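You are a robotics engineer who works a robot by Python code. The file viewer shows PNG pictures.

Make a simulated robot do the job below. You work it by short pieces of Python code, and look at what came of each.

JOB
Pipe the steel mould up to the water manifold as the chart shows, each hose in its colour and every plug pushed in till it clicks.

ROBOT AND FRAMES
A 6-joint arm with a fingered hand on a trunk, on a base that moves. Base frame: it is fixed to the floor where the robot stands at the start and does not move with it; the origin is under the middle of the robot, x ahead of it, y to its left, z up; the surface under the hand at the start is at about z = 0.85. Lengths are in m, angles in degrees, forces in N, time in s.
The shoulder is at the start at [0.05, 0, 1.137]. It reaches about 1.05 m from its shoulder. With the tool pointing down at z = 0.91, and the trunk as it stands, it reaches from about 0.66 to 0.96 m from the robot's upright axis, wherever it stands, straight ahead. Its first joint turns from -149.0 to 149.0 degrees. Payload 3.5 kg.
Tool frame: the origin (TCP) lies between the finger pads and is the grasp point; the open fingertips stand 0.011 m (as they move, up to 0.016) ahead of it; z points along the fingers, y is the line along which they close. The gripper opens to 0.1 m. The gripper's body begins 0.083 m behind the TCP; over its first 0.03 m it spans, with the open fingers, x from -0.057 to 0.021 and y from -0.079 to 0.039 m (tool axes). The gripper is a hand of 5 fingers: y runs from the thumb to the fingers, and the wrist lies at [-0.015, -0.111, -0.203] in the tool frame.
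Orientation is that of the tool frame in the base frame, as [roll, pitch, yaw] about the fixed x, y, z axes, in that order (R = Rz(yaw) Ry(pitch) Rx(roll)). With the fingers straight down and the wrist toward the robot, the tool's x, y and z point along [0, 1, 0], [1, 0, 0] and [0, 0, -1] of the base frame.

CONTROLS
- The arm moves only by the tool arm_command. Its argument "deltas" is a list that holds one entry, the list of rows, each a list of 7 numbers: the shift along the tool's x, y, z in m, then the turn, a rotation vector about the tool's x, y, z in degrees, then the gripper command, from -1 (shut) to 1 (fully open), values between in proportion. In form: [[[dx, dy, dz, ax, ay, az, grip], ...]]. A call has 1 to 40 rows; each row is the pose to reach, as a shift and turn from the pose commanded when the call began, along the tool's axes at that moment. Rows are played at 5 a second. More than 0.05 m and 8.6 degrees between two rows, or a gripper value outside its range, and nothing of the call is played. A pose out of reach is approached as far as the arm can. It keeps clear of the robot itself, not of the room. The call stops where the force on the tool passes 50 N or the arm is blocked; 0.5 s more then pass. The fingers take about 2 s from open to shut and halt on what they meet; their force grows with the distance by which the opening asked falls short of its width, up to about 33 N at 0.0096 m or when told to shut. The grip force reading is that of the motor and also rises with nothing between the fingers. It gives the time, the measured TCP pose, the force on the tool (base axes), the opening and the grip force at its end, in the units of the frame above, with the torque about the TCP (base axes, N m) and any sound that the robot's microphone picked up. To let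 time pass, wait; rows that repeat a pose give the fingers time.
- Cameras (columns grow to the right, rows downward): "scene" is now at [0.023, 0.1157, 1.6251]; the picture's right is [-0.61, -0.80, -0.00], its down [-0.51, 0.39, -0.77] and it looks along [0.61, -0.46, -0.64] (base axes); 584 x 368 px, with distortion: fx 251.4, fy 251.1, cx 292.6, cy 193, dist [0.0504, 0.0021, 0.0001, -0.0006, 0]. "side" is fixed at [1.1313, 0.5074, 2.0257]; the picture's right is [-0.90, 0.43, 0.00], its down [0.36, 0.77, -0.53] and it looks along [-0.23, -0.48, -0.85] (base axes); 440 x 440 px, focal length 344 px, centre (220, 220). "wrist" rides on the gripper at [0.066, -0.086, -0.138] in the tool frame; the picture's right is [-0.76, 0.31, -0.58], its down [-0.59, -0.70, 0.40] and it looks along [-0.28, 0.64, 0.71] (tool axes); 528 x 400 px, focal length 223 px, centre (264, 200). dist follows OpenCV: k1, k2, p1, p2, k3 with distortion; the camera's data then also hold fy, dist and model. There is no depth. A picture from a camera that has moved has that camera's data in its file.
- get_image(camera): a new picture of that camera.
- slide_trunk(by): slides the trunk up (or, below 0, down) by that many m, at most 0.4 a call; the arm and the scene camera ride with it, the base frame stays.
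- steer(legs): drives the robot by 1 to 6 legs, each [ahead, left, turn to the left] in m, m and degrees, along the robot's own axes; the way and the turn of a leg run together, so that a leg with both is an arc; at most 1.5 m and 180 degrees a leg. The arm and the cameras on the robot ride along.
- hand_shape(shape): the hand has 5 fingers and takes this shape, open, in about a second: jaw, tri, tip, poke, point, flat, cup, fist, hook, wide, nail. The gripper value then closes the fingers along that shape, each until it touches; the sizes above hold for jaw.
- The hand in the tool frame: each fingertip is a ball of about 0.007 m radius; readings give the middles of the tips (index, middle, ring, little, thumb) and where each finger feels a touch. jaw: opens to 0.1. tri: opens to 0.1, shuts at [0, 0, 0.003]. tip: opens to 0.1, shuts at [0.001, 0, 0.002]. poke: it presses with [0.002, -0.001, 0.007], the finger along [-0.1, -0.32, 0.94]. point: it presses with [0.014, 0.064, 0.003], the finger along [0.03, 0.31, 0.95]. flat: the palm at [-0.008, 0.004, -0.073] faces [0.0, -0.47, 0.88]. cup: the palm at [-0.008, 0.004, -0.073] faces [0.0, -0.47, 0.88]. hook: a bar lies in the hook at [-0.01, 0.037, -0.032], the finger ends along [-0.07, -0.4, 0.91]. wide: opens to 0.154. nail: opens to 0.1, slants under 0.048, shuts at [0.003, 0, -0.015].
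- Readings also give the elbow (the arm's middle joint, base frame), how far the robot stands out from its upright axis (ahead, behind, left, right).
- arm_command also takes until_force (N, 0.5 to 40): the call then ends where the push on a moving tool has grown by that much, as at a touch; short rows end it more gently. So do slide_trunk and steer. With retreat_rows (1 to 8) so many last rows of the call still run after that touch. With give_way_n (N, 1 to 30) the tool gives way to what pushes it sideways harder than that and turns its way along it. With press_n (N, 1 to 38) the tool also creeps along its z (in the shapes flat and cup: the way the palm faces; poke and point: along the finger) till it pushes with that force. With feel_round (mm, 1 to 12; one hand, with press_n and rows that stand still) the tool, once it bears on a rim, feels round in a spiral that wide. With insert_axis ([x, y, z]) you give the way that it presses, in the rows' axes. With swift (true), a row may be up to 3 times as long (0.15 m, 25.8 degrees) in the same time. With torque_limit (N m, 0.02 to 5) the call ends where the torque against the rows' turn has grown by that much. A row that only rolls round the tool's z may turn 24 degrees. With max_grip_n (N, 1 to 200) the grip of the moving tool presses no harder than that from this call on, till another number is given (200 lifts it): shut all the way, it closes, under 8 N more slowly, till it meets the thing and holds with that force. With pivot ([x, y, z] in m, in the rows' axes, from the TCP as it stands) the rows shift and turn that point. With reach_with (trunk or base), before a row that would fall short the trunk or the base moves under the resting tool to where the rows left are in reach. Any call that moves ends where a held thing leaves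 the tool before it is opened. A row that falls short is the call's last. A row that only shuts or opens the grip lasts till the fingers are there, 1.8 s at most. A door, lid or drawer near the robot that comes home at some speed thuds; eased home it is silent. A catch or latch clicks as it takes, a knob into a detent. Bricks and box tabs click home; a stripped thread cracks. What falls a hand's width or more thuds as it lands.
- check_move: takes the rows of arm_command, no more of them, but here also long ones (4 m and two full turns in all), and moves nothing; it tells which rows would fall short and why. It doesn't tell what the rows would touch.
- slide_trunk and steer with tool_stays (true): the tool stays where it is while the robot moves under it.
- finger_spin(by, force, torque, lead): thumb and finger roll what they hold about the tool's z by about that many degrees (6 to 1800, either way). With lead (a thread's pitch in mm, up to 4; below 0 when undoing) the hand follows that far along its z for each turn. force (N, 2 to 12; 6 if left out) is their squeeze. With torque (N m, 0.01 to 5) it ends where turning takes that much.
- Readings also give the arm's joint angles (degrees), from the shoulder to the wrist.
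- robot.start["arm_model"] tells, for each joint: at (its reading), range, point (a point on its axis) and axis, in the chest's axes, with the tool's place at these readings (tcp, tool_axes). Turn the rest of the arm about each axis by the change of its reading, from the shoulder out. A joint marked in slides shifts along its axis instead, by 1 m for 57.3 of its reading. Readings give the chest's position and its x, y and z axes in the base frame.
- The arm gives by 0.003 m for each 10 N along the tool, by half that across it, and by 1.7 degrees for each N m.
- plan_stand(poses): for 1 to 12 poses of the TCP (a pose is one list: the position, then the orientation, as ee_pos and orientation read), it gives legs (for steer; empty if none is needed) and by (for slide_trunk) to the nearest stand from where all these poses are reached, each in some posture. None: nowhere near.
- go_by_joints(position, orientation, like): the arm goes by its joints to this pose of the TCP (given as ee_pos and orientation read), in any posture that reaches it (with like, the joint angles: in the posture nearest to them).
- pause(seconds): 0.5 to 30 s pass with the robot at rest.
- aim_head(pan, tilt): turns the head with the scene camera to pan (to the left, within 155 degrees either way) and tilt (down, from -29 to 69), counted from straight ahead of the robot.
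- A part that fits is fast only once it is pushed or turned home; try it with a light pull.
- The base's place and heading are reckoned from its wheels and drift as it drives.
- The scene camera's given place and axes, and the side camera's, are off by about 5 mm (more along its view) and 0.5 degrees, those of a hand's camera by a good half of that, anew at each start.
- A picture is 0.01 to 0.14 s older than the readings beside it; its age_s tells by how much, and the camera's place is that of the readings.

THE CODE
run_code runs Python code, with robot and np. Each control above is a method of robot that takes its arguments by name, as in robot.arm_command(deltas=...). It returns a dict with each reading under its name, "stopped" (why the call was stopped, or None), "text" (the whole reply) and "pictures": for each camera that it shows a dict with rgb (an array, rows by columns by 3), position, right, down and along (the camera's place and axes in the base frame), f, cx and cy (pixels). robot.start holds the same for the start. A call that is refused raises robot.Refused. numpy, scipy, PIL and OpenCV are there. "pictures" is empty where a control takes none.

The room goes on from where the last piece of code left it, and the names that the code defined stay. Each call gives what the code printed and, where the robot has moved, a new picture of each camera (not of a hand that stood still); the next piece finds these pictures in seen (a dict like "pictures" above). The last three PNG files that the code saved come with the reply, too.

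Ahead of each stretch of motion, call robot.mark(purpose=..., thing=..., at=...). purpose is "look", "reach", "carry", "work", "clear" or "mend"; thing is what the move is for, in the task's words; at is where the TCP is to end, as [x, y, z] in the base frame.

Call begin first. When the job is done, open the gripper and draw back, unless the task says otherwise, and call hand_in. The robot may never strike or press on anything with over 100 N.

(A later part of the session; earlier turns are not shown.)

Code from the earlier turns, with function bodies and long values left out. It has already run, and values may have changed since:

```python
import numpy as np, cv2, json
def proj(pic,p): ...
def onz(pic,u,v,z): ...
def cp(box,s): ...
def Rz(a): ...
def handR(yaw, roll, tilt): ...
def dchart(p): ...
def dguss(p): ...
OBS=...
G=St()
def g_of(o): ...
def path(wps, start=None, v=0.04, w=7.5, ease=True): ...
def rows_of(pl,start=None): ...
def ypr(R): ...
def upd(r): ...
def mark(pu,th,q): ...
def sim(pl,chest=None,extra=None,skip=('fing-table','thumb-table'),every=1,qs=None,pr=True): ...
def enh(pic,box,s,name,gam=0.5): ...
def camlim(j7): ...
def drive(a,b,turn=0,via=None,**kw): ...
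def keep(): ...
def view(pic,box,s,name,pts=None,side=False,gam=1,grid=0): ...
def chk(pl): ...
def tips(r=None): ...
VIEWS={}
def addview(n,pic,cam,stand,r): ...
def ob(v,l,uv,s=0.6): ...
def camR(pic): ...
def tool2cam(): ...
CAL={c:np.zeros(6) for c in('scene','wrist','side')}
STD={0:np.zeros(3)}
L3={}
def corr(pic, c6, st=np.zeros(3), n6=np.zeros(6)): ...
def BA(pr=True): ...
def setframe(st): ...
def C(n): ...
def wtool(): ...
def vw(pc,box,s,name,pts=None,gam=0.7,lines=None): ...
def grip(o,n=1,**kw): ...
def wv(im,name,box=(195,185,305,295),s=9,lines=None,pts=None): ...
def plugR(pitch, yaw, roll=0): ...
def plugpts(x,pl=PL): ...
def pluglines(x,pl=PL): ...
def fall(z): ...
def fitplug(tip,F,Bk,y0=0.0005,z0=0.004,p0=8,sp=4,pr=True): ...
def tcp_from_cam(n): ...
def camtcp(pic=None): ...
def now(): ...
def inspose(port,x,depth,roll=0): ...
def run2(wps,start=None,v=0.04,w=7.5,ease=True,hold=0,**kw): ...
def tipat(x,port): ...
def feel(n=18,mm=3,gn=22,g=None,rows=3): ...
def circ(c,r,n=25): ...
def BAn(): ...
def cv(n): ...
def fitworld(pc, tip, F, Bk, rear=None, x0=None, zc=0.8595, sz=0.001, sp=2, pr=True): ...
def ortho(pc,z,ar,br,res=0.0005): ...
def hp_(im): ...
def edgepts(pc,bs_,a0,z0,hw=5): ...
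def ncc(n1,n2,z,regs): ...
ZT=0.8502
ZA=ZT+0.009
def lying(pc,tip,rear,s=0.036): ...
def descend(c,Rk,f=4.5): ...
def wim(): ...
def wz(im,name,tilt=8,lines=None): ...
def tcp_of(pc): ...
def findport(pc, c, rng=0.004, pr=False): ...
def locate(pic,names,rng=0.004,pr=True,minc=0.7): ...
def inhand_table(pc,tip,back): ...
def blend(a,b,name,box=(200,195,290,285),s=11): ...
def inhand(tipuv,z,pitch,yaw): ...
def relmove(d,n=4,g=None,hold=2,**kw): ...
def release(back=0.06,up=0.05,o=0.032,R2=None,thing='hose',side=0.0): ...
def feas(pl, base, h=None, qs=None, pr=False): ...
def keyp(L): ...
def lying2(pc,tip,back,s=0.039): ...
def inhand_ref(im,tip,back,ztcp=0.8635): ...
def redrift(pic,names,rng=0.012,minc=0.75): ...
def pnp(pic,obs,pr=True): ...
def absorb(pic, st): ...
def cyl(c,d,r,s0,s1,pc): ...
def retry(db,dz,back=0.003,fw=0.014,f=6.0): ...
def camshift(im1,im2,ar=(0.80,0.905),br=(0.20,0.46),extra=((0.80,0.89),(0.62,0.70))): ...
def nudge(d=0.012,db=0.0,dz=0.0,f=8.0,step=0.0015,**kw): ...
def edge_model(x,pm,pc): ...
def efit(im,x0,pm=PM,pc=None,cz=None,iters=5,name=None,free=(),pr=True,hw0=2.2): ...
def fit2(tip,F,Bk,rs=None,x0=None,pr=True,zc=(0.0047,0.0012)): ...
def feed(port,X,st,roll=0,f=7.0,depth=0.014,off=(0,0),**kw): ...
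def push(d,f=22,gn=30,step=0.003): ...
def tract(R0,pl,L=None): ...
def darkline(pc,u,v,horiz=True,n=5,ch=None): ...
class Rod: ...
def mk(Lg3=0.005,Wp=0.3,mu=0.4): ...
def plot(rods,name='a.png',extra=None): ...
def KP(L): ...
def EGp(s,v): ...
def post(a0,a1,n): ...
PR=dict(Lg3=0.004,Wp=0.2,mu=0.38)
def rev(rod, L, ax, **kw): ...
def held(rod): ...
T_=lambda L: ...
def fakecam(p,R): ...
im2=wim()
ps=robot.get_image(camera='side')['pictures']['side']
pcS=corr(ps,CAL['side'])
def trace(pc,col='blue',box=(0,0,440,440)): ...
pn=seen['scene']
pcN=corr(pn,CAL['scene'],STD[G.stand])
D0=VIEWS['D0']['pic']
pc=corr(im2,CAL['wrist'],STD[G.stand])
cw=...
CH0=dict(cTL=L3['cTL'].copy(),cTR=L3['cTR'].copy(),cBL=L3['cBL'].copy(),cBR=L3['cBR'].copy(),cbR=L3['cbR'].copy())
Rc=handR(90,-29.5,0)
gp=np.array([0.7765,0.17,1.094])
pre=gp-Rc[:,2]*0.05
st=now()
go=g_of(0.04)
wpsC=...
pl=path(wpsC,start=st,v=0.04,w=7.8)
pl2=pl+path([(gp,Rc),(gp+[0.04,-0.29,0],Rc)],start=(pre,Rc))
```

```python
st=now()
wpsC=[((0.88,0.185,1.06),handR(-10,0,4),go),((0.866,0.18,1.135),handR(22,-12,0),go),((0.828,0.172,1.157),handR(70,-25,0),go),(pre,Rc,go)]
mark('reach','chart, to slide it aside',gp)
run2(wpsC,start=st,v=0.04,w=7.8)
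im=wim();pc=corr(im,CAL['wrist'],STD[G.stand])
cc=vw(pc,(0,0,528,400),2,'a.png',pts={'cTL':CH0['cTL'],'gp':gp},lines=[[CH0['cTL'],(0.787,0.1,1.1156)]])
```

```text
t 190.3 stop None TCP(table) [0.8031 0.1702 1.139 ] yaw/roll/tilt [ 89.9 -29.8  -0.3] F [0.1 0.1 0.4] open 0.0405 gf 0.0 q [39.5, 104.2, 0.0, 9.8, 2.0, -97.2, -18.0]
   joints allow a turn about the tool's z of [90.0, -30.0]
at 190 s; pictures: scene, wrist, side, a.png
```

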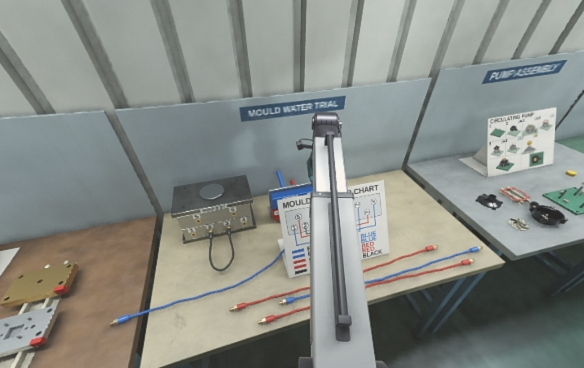

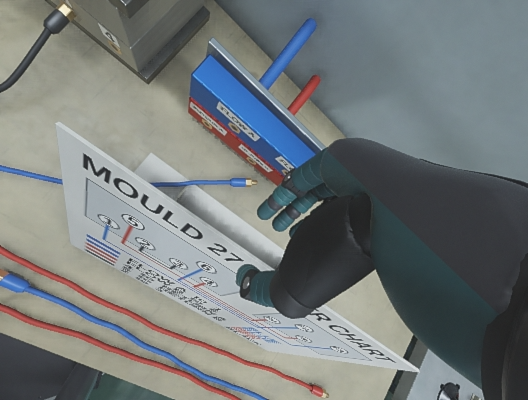

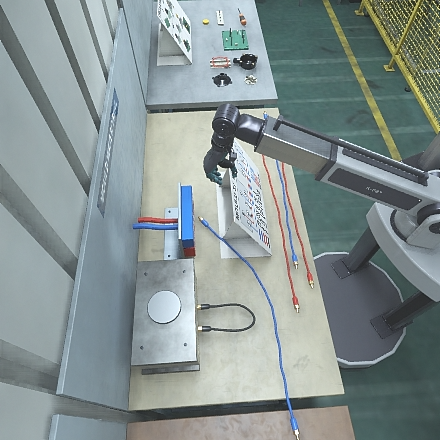

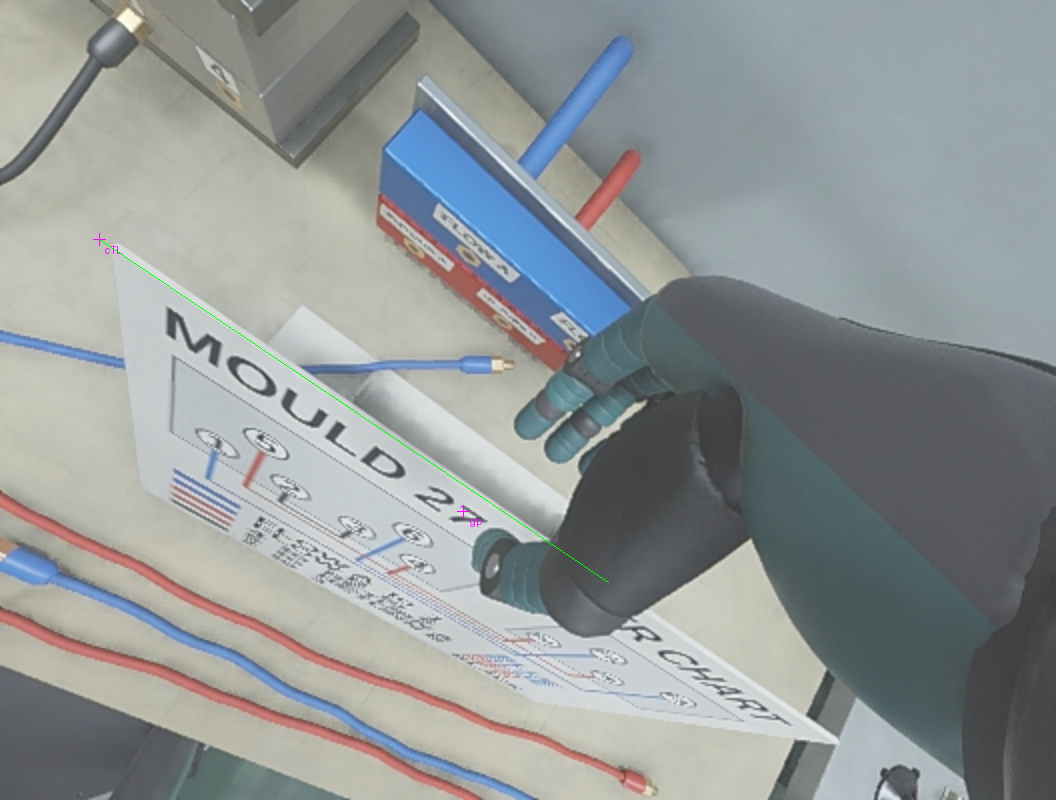

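```python
addview('W15',im,'wrist',G.stand,G.r);im15=im
st=now();pl=path([(gp,Rc,g_of(0.03))],start=st,v=0.02)
r=robot.arm_command(deltas=[rows_of(pl,st)]);G.grip=pl[-1][2];upd(r)
grip(0.0,n=3,max_grip_n=15);print(G.r.get('touch'))
if G.r['gripper_force']<5: grip(0.0,n=2,max_grip_n=15);print(G.r.get('touch'))
F0=np.array(G.r['mean force'])@G.RT;print('F0',F0)
mark('carry','chart, slid aside',gp+[0.04,-0.29,0])
st=now();pl=path([(st[0]+[0.006,-0.04,0],Rc)],start=st,v=0.015,ease=False)
r=robot.arm_command(deltas=[rows_of(pl,st)]);upd(r);print(r['torque'])
im=wim();pc=corr(im,CAL['wrist'],STD[G.stand])
cc=vw(pc,(0,0,528,400),2,'a.png',lines=[[CH0['cTL']+[0.008,-0.045,0],(0.795,0.0,1.1156)],[CH0['cBL']+[0.008,-0.045,0],CH0['cBR']+[0.006,-0.045,0]]])
```

```text
t 191.9 stop None TCP(table) [0.7786 0.1691 1.0934] yaw/roll/tilt [ 90.3 -29.1   0.2] F [-0.2 -0.2  0. ] open 0.0302 gf 0.0 q [40.5, 100.7, 0.0, 7.8, 2.7, -93.2, -19.0]
   joints allow a turn about the tool's z of [90.0, -30.0]
t 194.2 stop None TCP(table) [0.7787 0.1691 1.0934] yaw/roll/tilt [ 90.3 -29.1   0.2] F [ 0.5 -0.  -0.8] open 0.0037 gf 0.1 q [40.5, 100.7, 0.0, 7.9, 2.7, -93.3, -19.0]
   mean force [0.19, -0.05, 0.12]
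   touch [None, None, [-0.0283, -0.0002, 0.0008], None, None]
   joints allow a turn about the tool's z of [90.0, -30.0]
tips [[0.006, 0.0065, 0.002], [-0.0111, 0.0062, 0.0043], [-0.0273, 0.0049, 0.0012], [-0.043, 0.006, -0.0122], [-0.0001, -0.0117, 0.0034]]
[None, None, [-0.0283, -0.0002, 0.0008], None, None]
t 195.1 stop None TCP(table) [0.7784 0.1691 1.0931] yaw/roll/tilt [ 90.4 -29.2   0.3] F [ 0.2  0.2 -0.6] open 0.0004 gf 14.7 q [40.5, 100.6, 0.0, 7.9, 2.8, -93.3, -19.2]
   mean force [0.14, -0.07, 0.05]
   touch [[0.006, -0.0002, 0.0009], [-0.011, -0.001, 0.0028], [-0.0265, -0.0007, 0.0008], [-0.0434, -0.0015, -0.0119], [0.0002, -0.0028, 0.0022]]
   joints allow a turn about the tool's z of [90.0, -30.0]
tips [[0.0046, 0.0045, 0.0009], [-0.0115, 0.0046, 0.0037], [-0.0275, 0.0048, 0.0012], [-0.043, 0.004, -0.012], [-0.0005, -0.008, 0.0021]]
[[0.006, -0.0002, 0.0009], [-0.011, -0.001, 0.0028], [-0.0265, -0.0007, 0.0008], [-0.0434, -0.0015, -0.0119], [0.0002, -0.0028, 0.0022]]
F0 [ 0.1559 -0.0144  0.05  ]
t 196.2 stop None TCP(table) [0.7853 0.1284 1.0938] yaw/roll/tilt [ 90.3 -29.6   0.1] F [0.  0.5 0.4] open 0.0005 gf 15.1 q [43.7, 100.3, 0.0, 9.1, 2.9, -93.6, -22.3]
   touch [[0.005, -0.0003, 0.0014], [-0.011, -0.0011, 0.0036], [-0.0272, -0.0022, -0.0006], None, [0.0003, -0.0035, 0.0016]]
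   joints allow a turn about the tool's z of [100.0, -30.0]
[0.03, -0.02, -0.03]
at 196 s; pictures: scene, wrist, side, a.png
```

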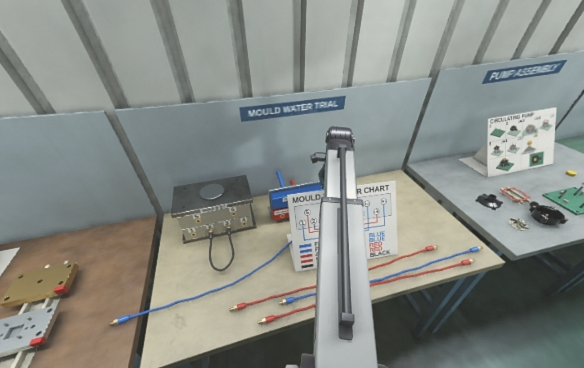

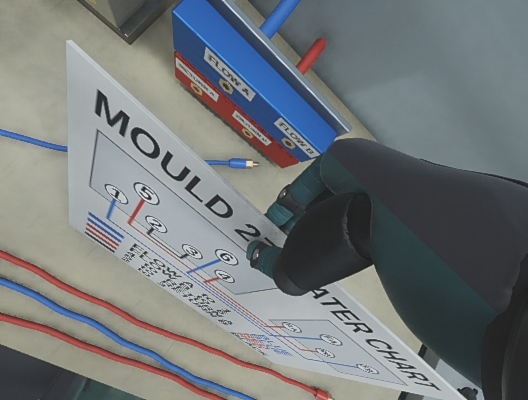

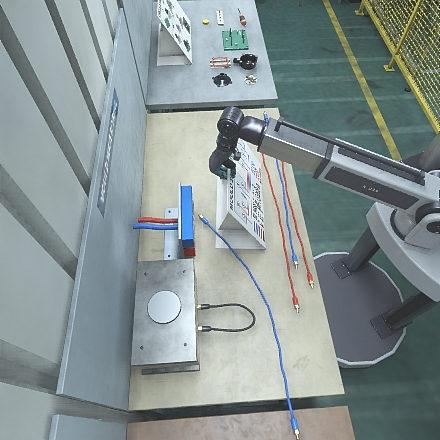

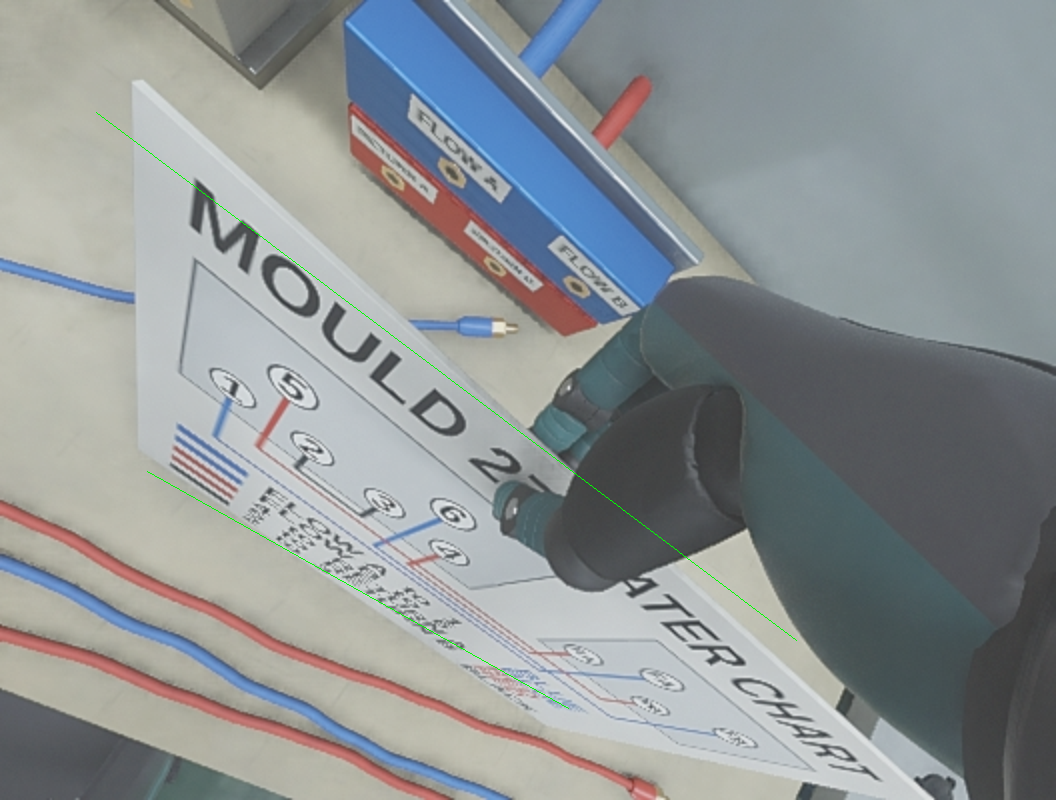

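```python
addview('W16',im,'wrist',G.stand,G.r);im16=im
st=now();tg=np.array([0.822,-0.125,1.0938]);R2=handR(95,-29.5,0)
pl=path([((0.805,0.04,1.0938),handR(94,-29.5,0)),(tg,R2)],start=st,v=0.022);pl+=[pl[-1]]*3
if chk(pl):
    r=robot.arm_command(deltas=[rows_of(pl,st)]);upd(r);print(np.array(r['mean force'])@G.RT,r['torque'])
ps=robot.get_image(camera='side')['pictures']['side'];pcS=corr(ps,CAL['side']);cs=vw(pcS,(170,90,330,270),5,'b.png')
```

```text
every row is in reach
t 200.5 stop None TCP(table) [ 0.8237 -0.1254  1.0968] yaw/roll/tilt [ 94.4 -29.4  -0.6] F [ 0.6 -0.4 -1.3] open 0.0001 gf 14.8 q [59.7, 98.5, 0.0, 18.3, 4.8, -92.6, -42.8]
   mean force [-0.19, 0.14, -1.97]
   touch [[0.0062, 0.0004, 0.002], [-0.0101, -0.0029, 0.0028], [-0.0266, -0.0064, 0.0008], None, [-0.0007, -0.0029, 0.0025]]
   joints allow a turn about the tool's z of [110.0, -10.0]
[-0.2279  0.0615 -1.97  ] [-0.01, 0.0, 0.0]
at 200 s; pictures: scene, wrist, side, b.png
```

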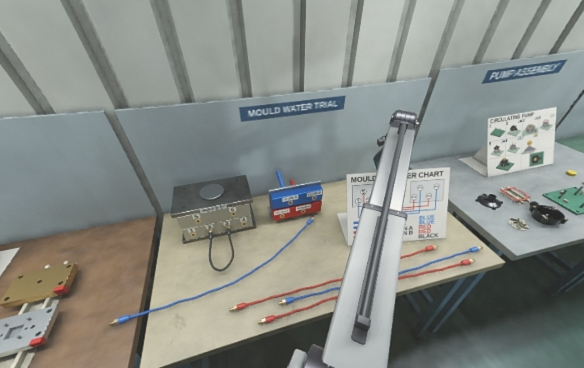

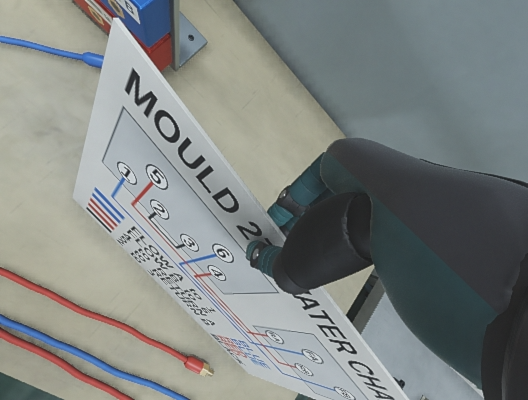

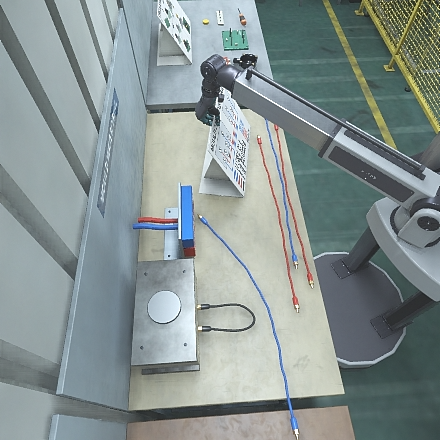

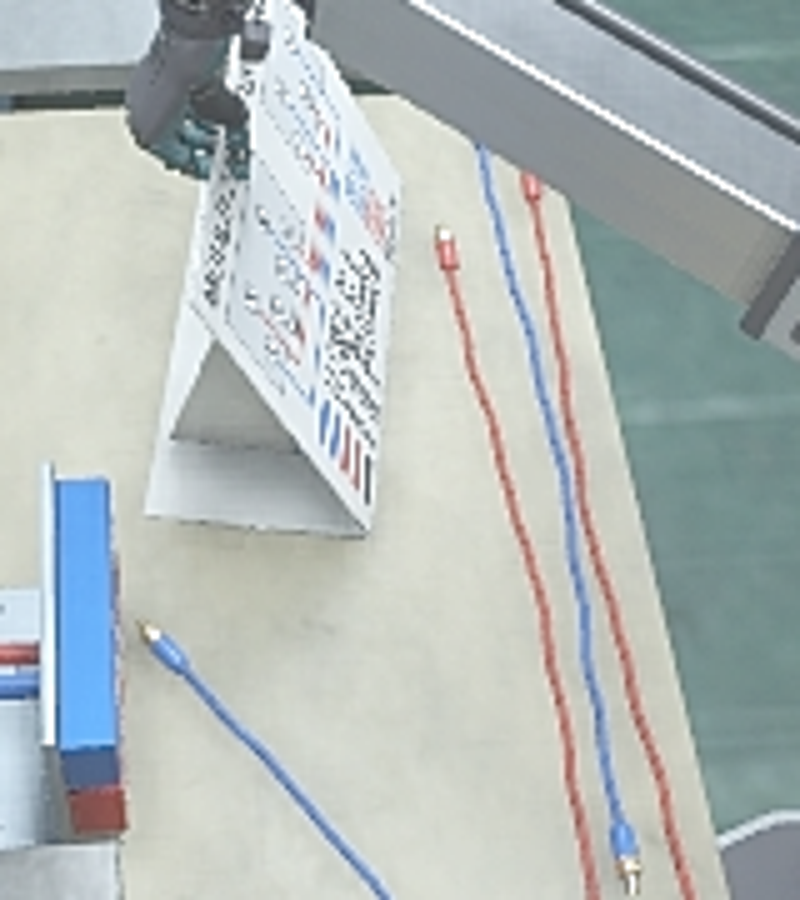

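```python
fl=onz(pcS,*cs(369,535),ZT+0.002);bl=onz(pcS,*cs(146,515),ZT+0.002);fr=onz(pcS,*cs(399,180),ZT+0.002);print(fl,bl,fr)
th=np.degrees(np.arctan2(*(bl-fl)[1::-1]));print('yaw',th,np.degrees(np.arctan2(-(fl-fr)[0],(fl-fr)[1])))
CHP=dict(fl=fl[:2].copy(),th=-9.0)
def tochart(p):
    q=np.array(p,float);d=q[:,:2]-CHP['fl'];c,s_=np.cos(np.radians(CHP['th'])),np.sin(np.radians(CHP['th']))
    q[:,0]=0.6378+c*d[:,0]+s_*d[:,1];q[:,1]=0.327-s_*d[:,0]+c*d[:,1];return q
_dchart,_dguss=dchart,dguss
dchart=lambda p:_dchart(tochart(p));dguss=lambda p:_dguss(tochart(p));OBS['chart']=dchart;OBS['gusset']=dguss
for n_,im_ in(('W15',im15),('W16',im16)):
    pc=corr(im_,CAL['wrist'],STD[G.stand]);print(n_,{k:proj(pc,L3[k]).round(1) for k in('FA','FB','RA','RB')})
pc15=corr(im15,CAL['wrist'],STD[G.stand]);pc16=corr(im16,CAL['wrist'],STD[G.stand])
ca=vw(pc15,(185,95,285,180),10,'a.png',pts={k:L3[k] for k in('FA','RA','RB')})
cb=vw(pc16,(180,60,310,160),8,'b.png',pts={k:L3[k] for k in('FA','FB','RA','RB')})
cs=vw(pcS,(170,190,410,440),4,'c.png')
```

```text
[0.716  0.0451 0.8522] [0.9019 0.0118 0.8522] [ 0.6433 -0.3738  0.8522]
yaw -10.174228979214702 -9.853320085776408
W15 {'FA': array([235.7, 126.6]), 'FB': array([288.7, 172.4]), 'RA': array([208.2, 122.7]), 'RB': array([252. , 159.3])}
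W16 {'FA': array([226.9,  85.8]), 'FB': array([289.2, 142.8]), 'RA': array([197.3,  88.3]), 'RB': array([247.6, 132.4])}
at 200 s; pictures: a.png, b.png, c.png
```

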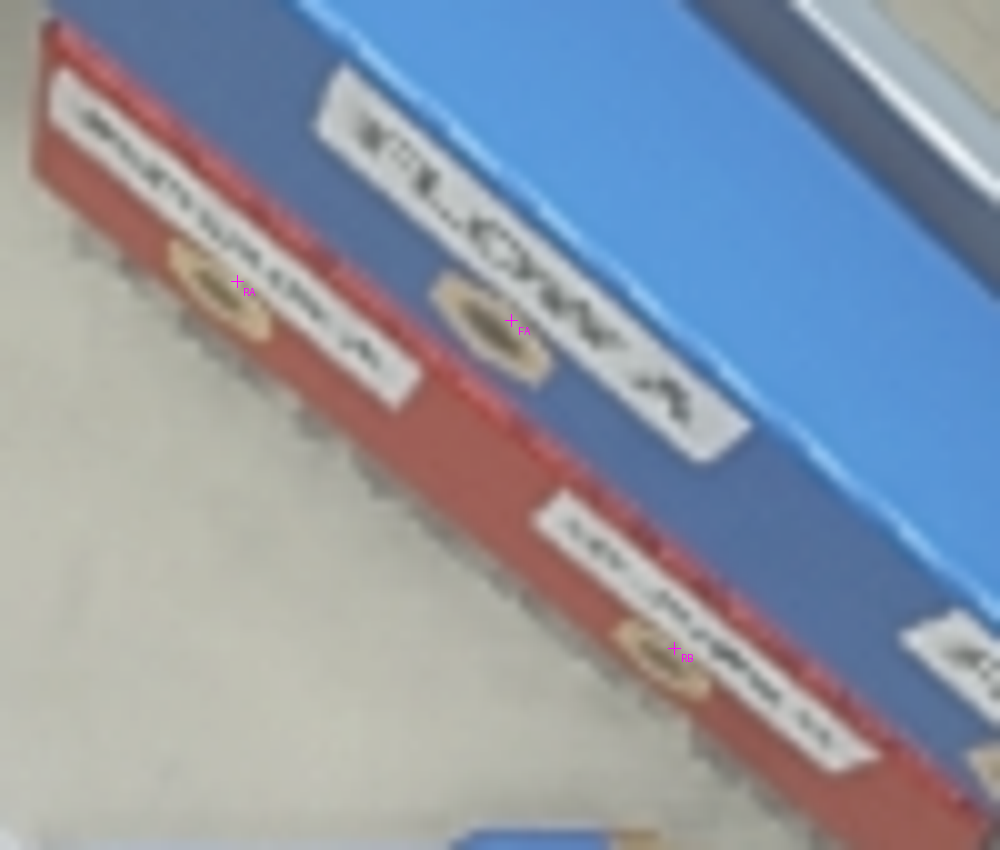

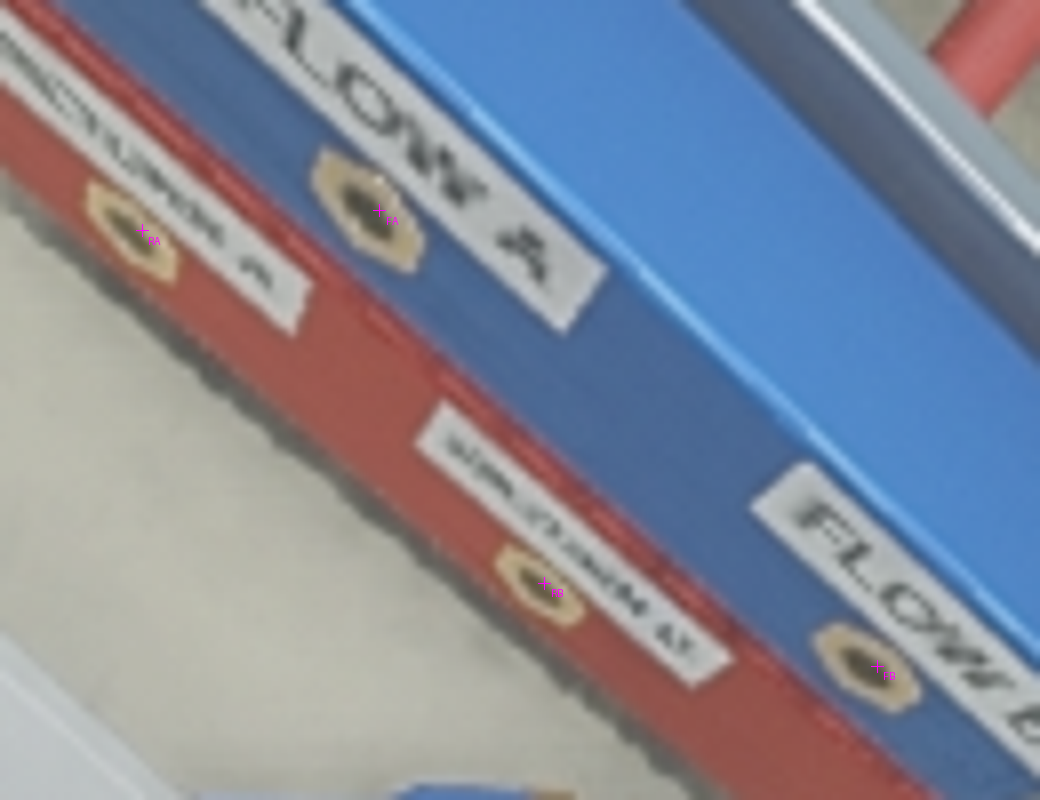

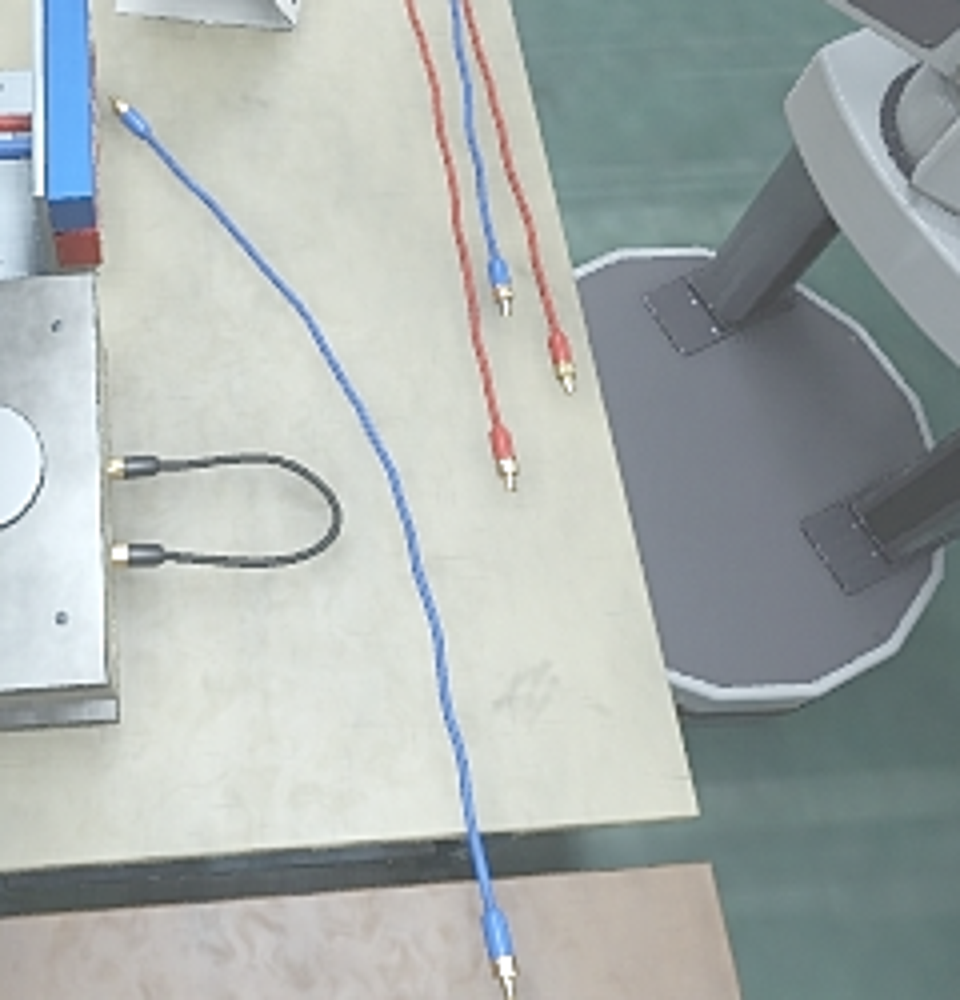

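```python
CHP['th']=-10.0
sh=[onz(pcS,*cs(*u),ZT+0.005) for u in[(113,100),(150,137),(200,192),(250,250),(303,312),(350,392),(392,475),(420,575),(440,680),(462,790),(492,910),(512,1000)]];print(np.array(sh).round(3))
def half(pts,pl,flip):
    L=np.linalg.norm(np.diff(np.array(pts),axis=0),axis=1).sum()-0.057-0.019;r=Rod(pts,Lh=L,n=max(5,int(L/0.03)),**PR)
    pl=[(p-[0,0,0.004],R@Rz(180) if flip else R,g) for p,R,g in pl];r.follow([pl[0]]*2,pitch=0,sub=2);r.follow(pl,pitch=0,sub=2);return r
pp=np.r_[(sh[3][:2]+sh[4][:2])/2,0.8625];print(pp)
A0=(pp,handR(-50,2,0),0);out=[]
for tg in[((0.66,0.33,0.864),(-30,2,0)),((0.655,0.37,0.864),(-40,2,0)),((0.66,0.41,0.864),(-45,2,0))]:
    pl=[A0]+path(KP([tg]),start=A0[:2],v=0.02)
    rR=half([pp]+sh[3::-1],pl,True);rL=half([pp]+sh[4:],pl,False);print(tg,rR.tail(),rL.tail(),rL.X[:,0].min().round(3));out+=[rR,rL]
plot(out)
```

```text
[[0.91  0.124 0.855]
 [0.874 0.17  0.855]
 [0.829 0.236 0.855]
 [0.786 0.302 0.855]
 [0.743 0.368 0.855]
 [0.709 0.448 0.855]
 [0.682 0.525 0.855]
 [0.671 0.611 0.855]
 [0.667 0.693 0.855]
 [0.663 0.773 0.855]
 [0.654 0.854 0.855]
 [0.65  0.911 0.855]]
[0.7642 0.3349 0.8625]
((0.66, 0.33, 0.864), (-30, 2, 0)) (array([0.876, 0.191, 0.858]), np.float64(-34.0)) (array([0.663, 0.887, 0.858]), np.float64(78.0)) 0.581
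((0.655, 0.37, 0.864), (-40, 2, 0)) (array([0.853, 0.206, 0.858]), np.float64(-39.0)) (array([0.668, 0.928, 0.858]), np.float64(75.0)) 0.575
((0.66, 0.41, 0.864), (-45, 2, 0)) (array([0.841, 0.228, 0.858]), np.float64(-45.0)) (array([0.671, 0.962, 0.858]), np.float64(68.0)) 0.568
at 200 s; pictures: a.png
```

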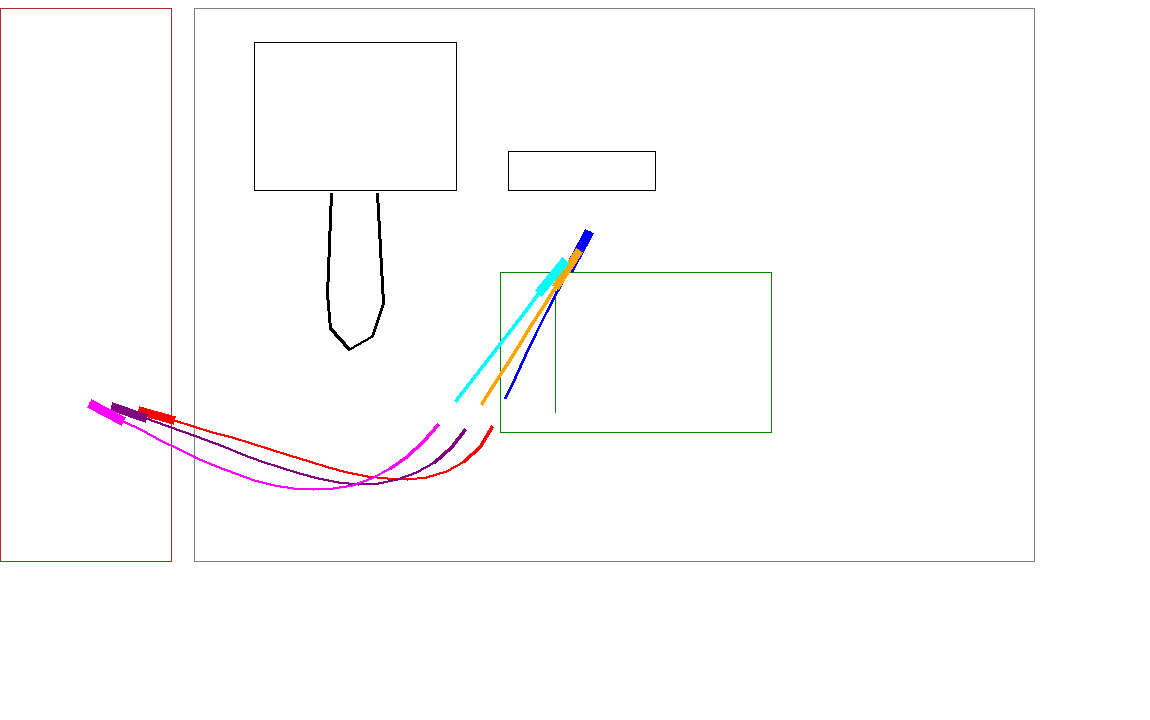

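```python
pp=np.r_[sh[3][:2]*0.75+sh[4][:2]*0.25,0.8625];A0=(pp,handR(-56,2,1),0)
tg=((0.69,0.345,0.864),(-74,2,1));pl=[A0]+path(KP([tg]),start=A0[:2],v=0.02)
rR=half([pp]+sh[3::-1],pl,True);rL=half([pp]+sh[4:],pl,False);print(pp,rR.tail(),rL.tail())
print(feas(pl,[0.164,0.337,1.21],qs=[8,76,0,10,-25,-107,151]))
h=held(rR);print(h[0],ypr(h[1]),feas([(h[0],handR(ypr(h[1])[0],2,3),0)],[0.164,0.337,1.21],qs=[8,76,0,10,-25,-107,151]))
st=now();p,R=st;go=g_of(0.036);g3=g_of(0.028)
p1=p-[0,0,0.003];pl=[(p1,R,-1.0)]+[(p1,R,go)]*4
wps=[(p1-R[:,2]*0.055,R,go),((0.825,0.0,1.165),handR(62,-18,0),go),((0.79,0.17,1.10),handR(5,-5,0),go),((0.775,0.29,0.96),handR(-42,1,1),g3),(pp+[0,0,0.026],A0[1],g3)]
G.grip=go;pl+=path(wps,start=(p1,R),v=0.042,w=7.8);G.grip=-1.0;print(len(pl));sim(pl[8:],every=3);ok=chk(pl)
```

```text
[0.775  0.3182 0.8625] (array([0.806, 0.14 , 0.857]), np.float64(-54.0)) (array([0.652, 0.956, 0.858]), np.float64(88.0))
({'slide': 7.25, 'bend': 1.135, 'j5': 143.455, 'j7': 4.693, 'j1': 129.617, 'clr': 0.013}, 'cam-manif')
[0.7839 0.1703 0.8635] [-54.1038   2.       8.    ] ({'slide': 7.732, 'bend': 11.087, 'j5': 135.09, 'j7': 35.608, 'j1': 117.448, 'clr': 0.007}, 'cam-manif')
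29
0 [ 0.841 -0.082  1.158] [ 57. 103.  17.   5. -91. -26.] 0.0 [('fing-chart', 0.0189), ('thumb-chart', 0.0368)]
3 [0.823 0.008 1.165] [ 52. 105.  12.  -0. -86.  -0.] 0.0 [('fing-chart', 0.0283), ('thumb-chart', 0.0604)]
6 [0.809 0.075 1.15 ] [ 44. 105.   8. -13. -84.  27.] 0.0 [('fing-chart', 0.045), ('palm-chart', 0.0851)]
9 [0.796 0.137 1.12 ] [ 36. 102.   6. -25. -87.  57.] 0.0 [('fing-chart', 0.0799), ('palm-chart', 0.1061)]
12 [0.786 0.197 1.08 ] [ 27.  98.   6. -34. -96.  85.] 0.0 [('fing-chart', 0.1292), ('fing-manif', 0.1405)]
15 [0.777 0.254 1.017] [  21.   91.    7.  -33. -106.  112.] 0.0 [('thumb-manif', 0.1159), ('fing-manif', 0.1413)]
18 [0.775 0.303 0.932] [  18.   83.   10.  -25. -112.  138.] 0.0 [('cam-manif', 0.0625), ('cam-mould', 0.0804)]
20 [0.775 0.318 0.889] [  17.   79.   11.  -21. -113.  148.] 0.0 [('cam-manif', 0.0237), ('wrist-mould', 0.0483)]
worst [('fing-chart', 0.0189), ('cam-manif', 0.0237), ('thumb-chart', 0.0368), ('wrist-mould', 0.0483), ('cam-mould', 0.0623)]
would fall short: row 7 (row 7: joint 3 at its end (1 is at the shoulder); short by 0.011 m and 0.0 degrees; another posture of the arm reaches the last pose; with reach_with the robot looks for a place from which the rows are in reach)
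at 200 s; pictures: scene, wrist, side
```

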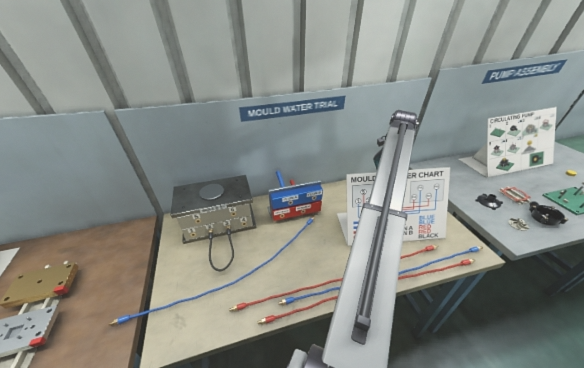

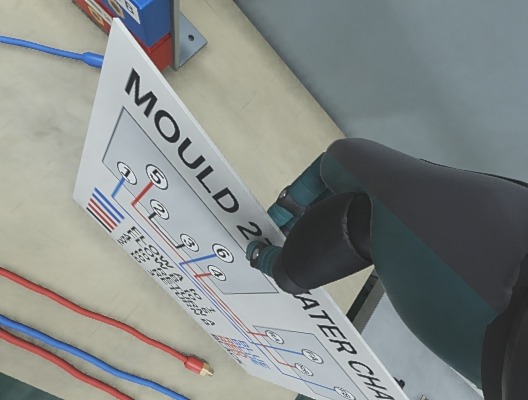

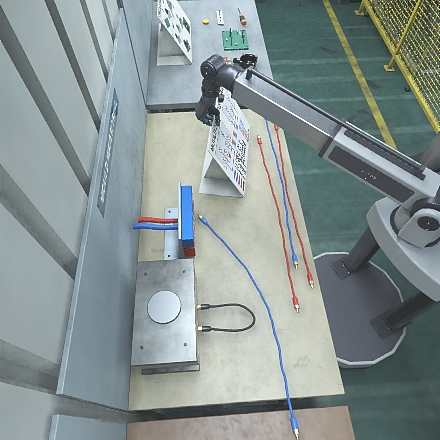

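```python
A0=(pp,handR(-54,2,3),0)
tg=((0.665,0.35,0.864),(-62,2,4));pl=[A0]+path(KP([tg]),start=A0[:2],v=0.02)
rR=half([pp]+sh[3::-1],pl,True);rL=half([pp]+sh[4:],pl,False);print(pp,rR.tail(),rL.tail(),rL.X[:,0].min())
print(feas(pl,[0.164,0.337,1.21],qs=[8,76,0,10,-25,-107,151]))
h=held(rR);print(h[0],ypr(h[1]),feas([(h[0],handR(ypr(h[1])[0],2,3),0)],[0.164,0.337,1.21],qs=[8,76,0,10,-25,-107,151]))
st=now();p,R=st
p1=p-[0,0,0.003];pl=[(p1,R,-1.0)]+[(p1,R,go)]*4
wps=[(p1+[0.022,0.035,0.042],handR(90,-27,0),go),((0.83,0.01,1.165),handR(62,-18,0),go),((0.79,0.17,1.10),handR(5,-5,0),go),((0.775,0.29,0.96),handR(-42,1,2),g3),(pp+[0,0,0.026],A0[1],g3)]
G.grip=go;pl+=path(wps,start=(p1,R),v=0.042,w=7.8);G.grip=-1.0;print(len(pl));sim(pl[5:12],every=1);ok=chk(pl)
if ok:
    mark('clear','chart',wps[0][0])
    r=robot.arm_command(deltas=[rows_of(pl[:5],st)]);G.grip=go;upd(r)
    mark('reach','blue hose 1, behind its right plug',pp)
    run2(wps,v=0.042,w=7.8)
    im=wim();pc=corr(im,CAL['wrist'],STD[G.stand]);cc=vw(pc,(100,80,400,380),3,'a.png',pts={'h':pp-[0,0,0.008]})
```

```text
[0.775  0.3182 0.8625] (array([0.811, 0.163, 0.857]), np.float64(-47.0)) (array([0.659, 0.955, 0.858]), np.float64(84.0)) 0.6184677215536198
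({'slide': 5.104, 'bend': 4.59, 'j5': 141.378, 'j7': 11.686, 'j1': 130.432, 'clr': 0.018}, 'cam-manif')
[0.7848 0.191  0.8635] [-47.3093   2.       8.    ] ({'slide': 8.506, 'bend': 13.414, 'j5': 133.325, 'j7': 39.233, 'j1': 119.91, 'clr': 0.008}, 'cam-manif')
28
0 [ 0.831 -0.113  1.111] [ 59. 100.  18.   5. -93. -40.] 0.0 [('fing-chart', 0.0071), ('thumb-chart', 0.0097)]
1 [ 0.843 -0.089  1.136] [ 57. 101.  18.   6. -93. -35.] 0.0 [('fing-chart', 0.0061), ('thumb-chart', 0.0174)]
2 [ 0.841 -0.064  1.148] [ 56. 103.  17.   5. -92. -27.] 0.0 [('fing-chart', 0.0093), ('thumb-chart', 0.0298)]
3 [ 0.838 -0.038  1.157] [ 55. 104.  15.   4. -90. -19.] 0.0 [('fing-chart', 0.0152), ('thumb-chart', 0.0413)]
4 [ 0.834 -0.012  1.163] [ 53. 105.  14.   3. -88. -10.] 0.0 [('fing-chart', 0.0222), ('thumb-chart', 0.0505)]
5 [0.83  0.012 1.165] [ 51. 105.  12.   1. -86.  -2.] 0.0 [('fing-chart', 0.0264), ('thumb-chart', 0.0566)]
6 [0.825 0.034 1.163] [ 49. 106.  11.  -3. -85.   7.] 0.0 [('fing-chart', 0.0287), ('thumb-chart', 0.0624)]
worst [('fing-chart', 0.0061), ('thumb-chart', 0.0097), ('palm-chart', 0.0431), ('fing-gusset', 0.0508), ('thumb-gusset', 0.062)]
every row is in reach
t 202.7 stop None TCP(table) [ 0.8215 -0.1257  1.0934] yaw/roll/tilt [ 94.4 -29.4  -0.6] F [ 0.2 -0.6 -0.1] open 0.0365 gf 0.2 q [59.7, 98.3, 0.0, 18.2, 4.8, -92.4, -42.9]
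   mean force [-0.03, -0.11, -0.16]
   joints allow a turn about the tool's z of [110.0, -10.0]
t 208.5 stop None TCP(table) [0.7795 0.3188 0.8882] yaw/roll/tilt [-53.8   2.    2.9] F [ 0.4  0.1 -0.4] open 0.0272 gf 0.1 q [16.4, 79.2, 0.0, 10.6, -22.9, -111.2, 147.3]
   joints allow a turn about the tool's z of [20.0, -110.0]
at 209 s; pictures: scene, wrist, side, a.png
```

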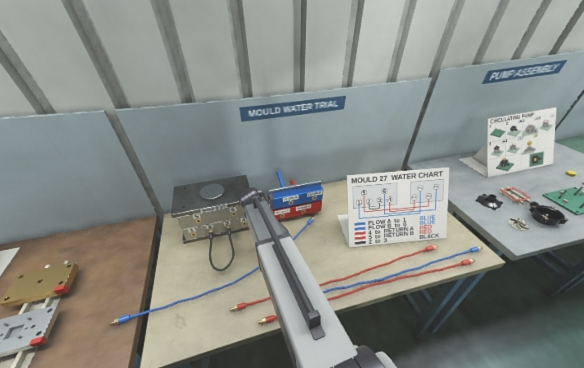

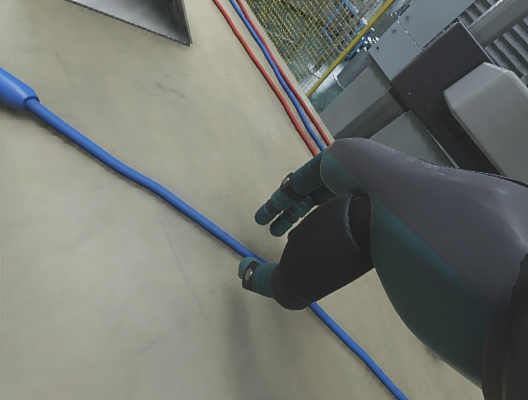

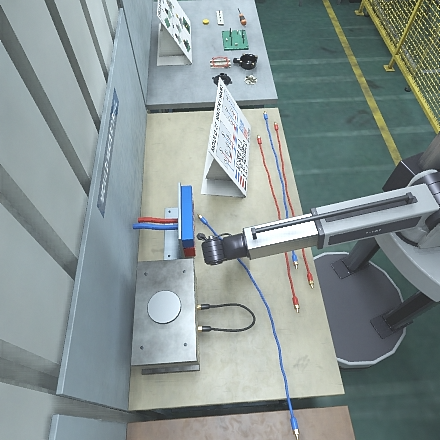

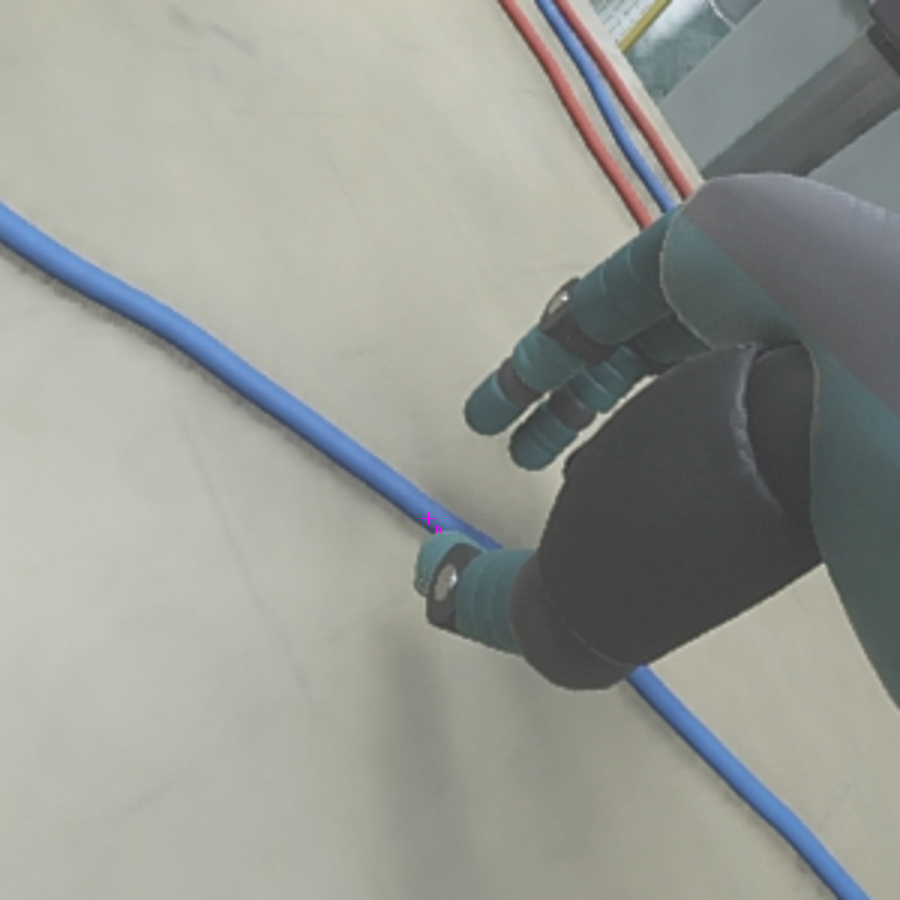

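```python
h1=onz(pc,*cc(432,514),ZT+0.004);print(h1)
descend(h1,handR(-56,2,3))
grip(0.0,n=4,max_grip_n=9);print(G.r.get('touch'))
if G.r['gripper_force']<3: grip(0.0,n=2,max_grip_n=9);print(G.r.get('touch'))
st=now();p,R=st;tg=np.array([0.658,0.372,p[2]+0.001])
mark('carry','blue hose 1, right plug drawn clear of the manifold',tg)
pl=path([(tg,handR(-61,2,4))],start=st,v=0.025)
if chk(pl):
    r=robot.arm_command(deltas=[rows_of(pl,st)]);upd(r)
im=wim();pc=corr(im,CAL['wrist'],STD[G.stand])
ps=robot.get_image(camera='side')['pictures']['side'];pcS=corr(ps,CAL['side']);cs=vw(pcS,(170,190,410,440),4,'b.png')
```

```text
[0.7732 0.3175 0.8542]
worst [('cam-manif', 0.0183), ('wrist-mould', 0.0361), ('cam-mould', 0.0596), ('palm-table', 0.0672), ('arm-mould', 0.069)]
t 210.5 stop stopped in row 7: the force on the tool changed by as much as was asked; the commanded pose now lies on the row's line, as far along as the tool got TCP(table) [0.7727 0.3175 0.8629] yaw/roll/tilt [-56.1   1.9   3. ] F [-0.1  1.  -1. ] open 0.0286 gf 0.1 q [16.8, 77.0, 0.0, 10.7, -21.5, -109.8, 150.2]
   joints allow a turn about the tool's z of [20.0, -110.0]
   stopped in row 7 the force on the tool changed by as much as was asked; the commanded pose now lies on the row's line, as far along as the tool got
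t 212.6 stop None TCP(table) [0.7736 0.318  0.8638] yaw/roll/tilt [-56.1   1.9   3. ] F [ 0.6 -1.   3.4] open 0.001 gf 8.7 q [16.8, 77.1, 0.0, 10.7, -21.6, -109.8, 150.1]
   mean force [-0.25, -0.36, 1.08]
   joints allow a turn about the tool's z of [20.0, -110.0]
tips [[0.0061, 0.0129, 0.0025], [-0.0115, 0.0069, 0.005], [-0.027, 0.0033, 0.0002], [-0.0429, 0.0056, -0.0123], [-0.0004, -0.01, 0.0031]]
None
every row is in reach
t 214.7 stop None TCP(table) [0.658  0.3733 0.8658] yaw/roll/tilt [-60.9   2.    4. ] F [ 2.  -1.4  2.5] open 0.0 gf 9.3 q [10.6, 74.9, 0.0, 5.1, -15.7, -111.0, 162.0]
   joints allow a turn about the tool's z of [10.0, -60.0]
at 215 s; pictures: scene, wrist, side, b.png
```

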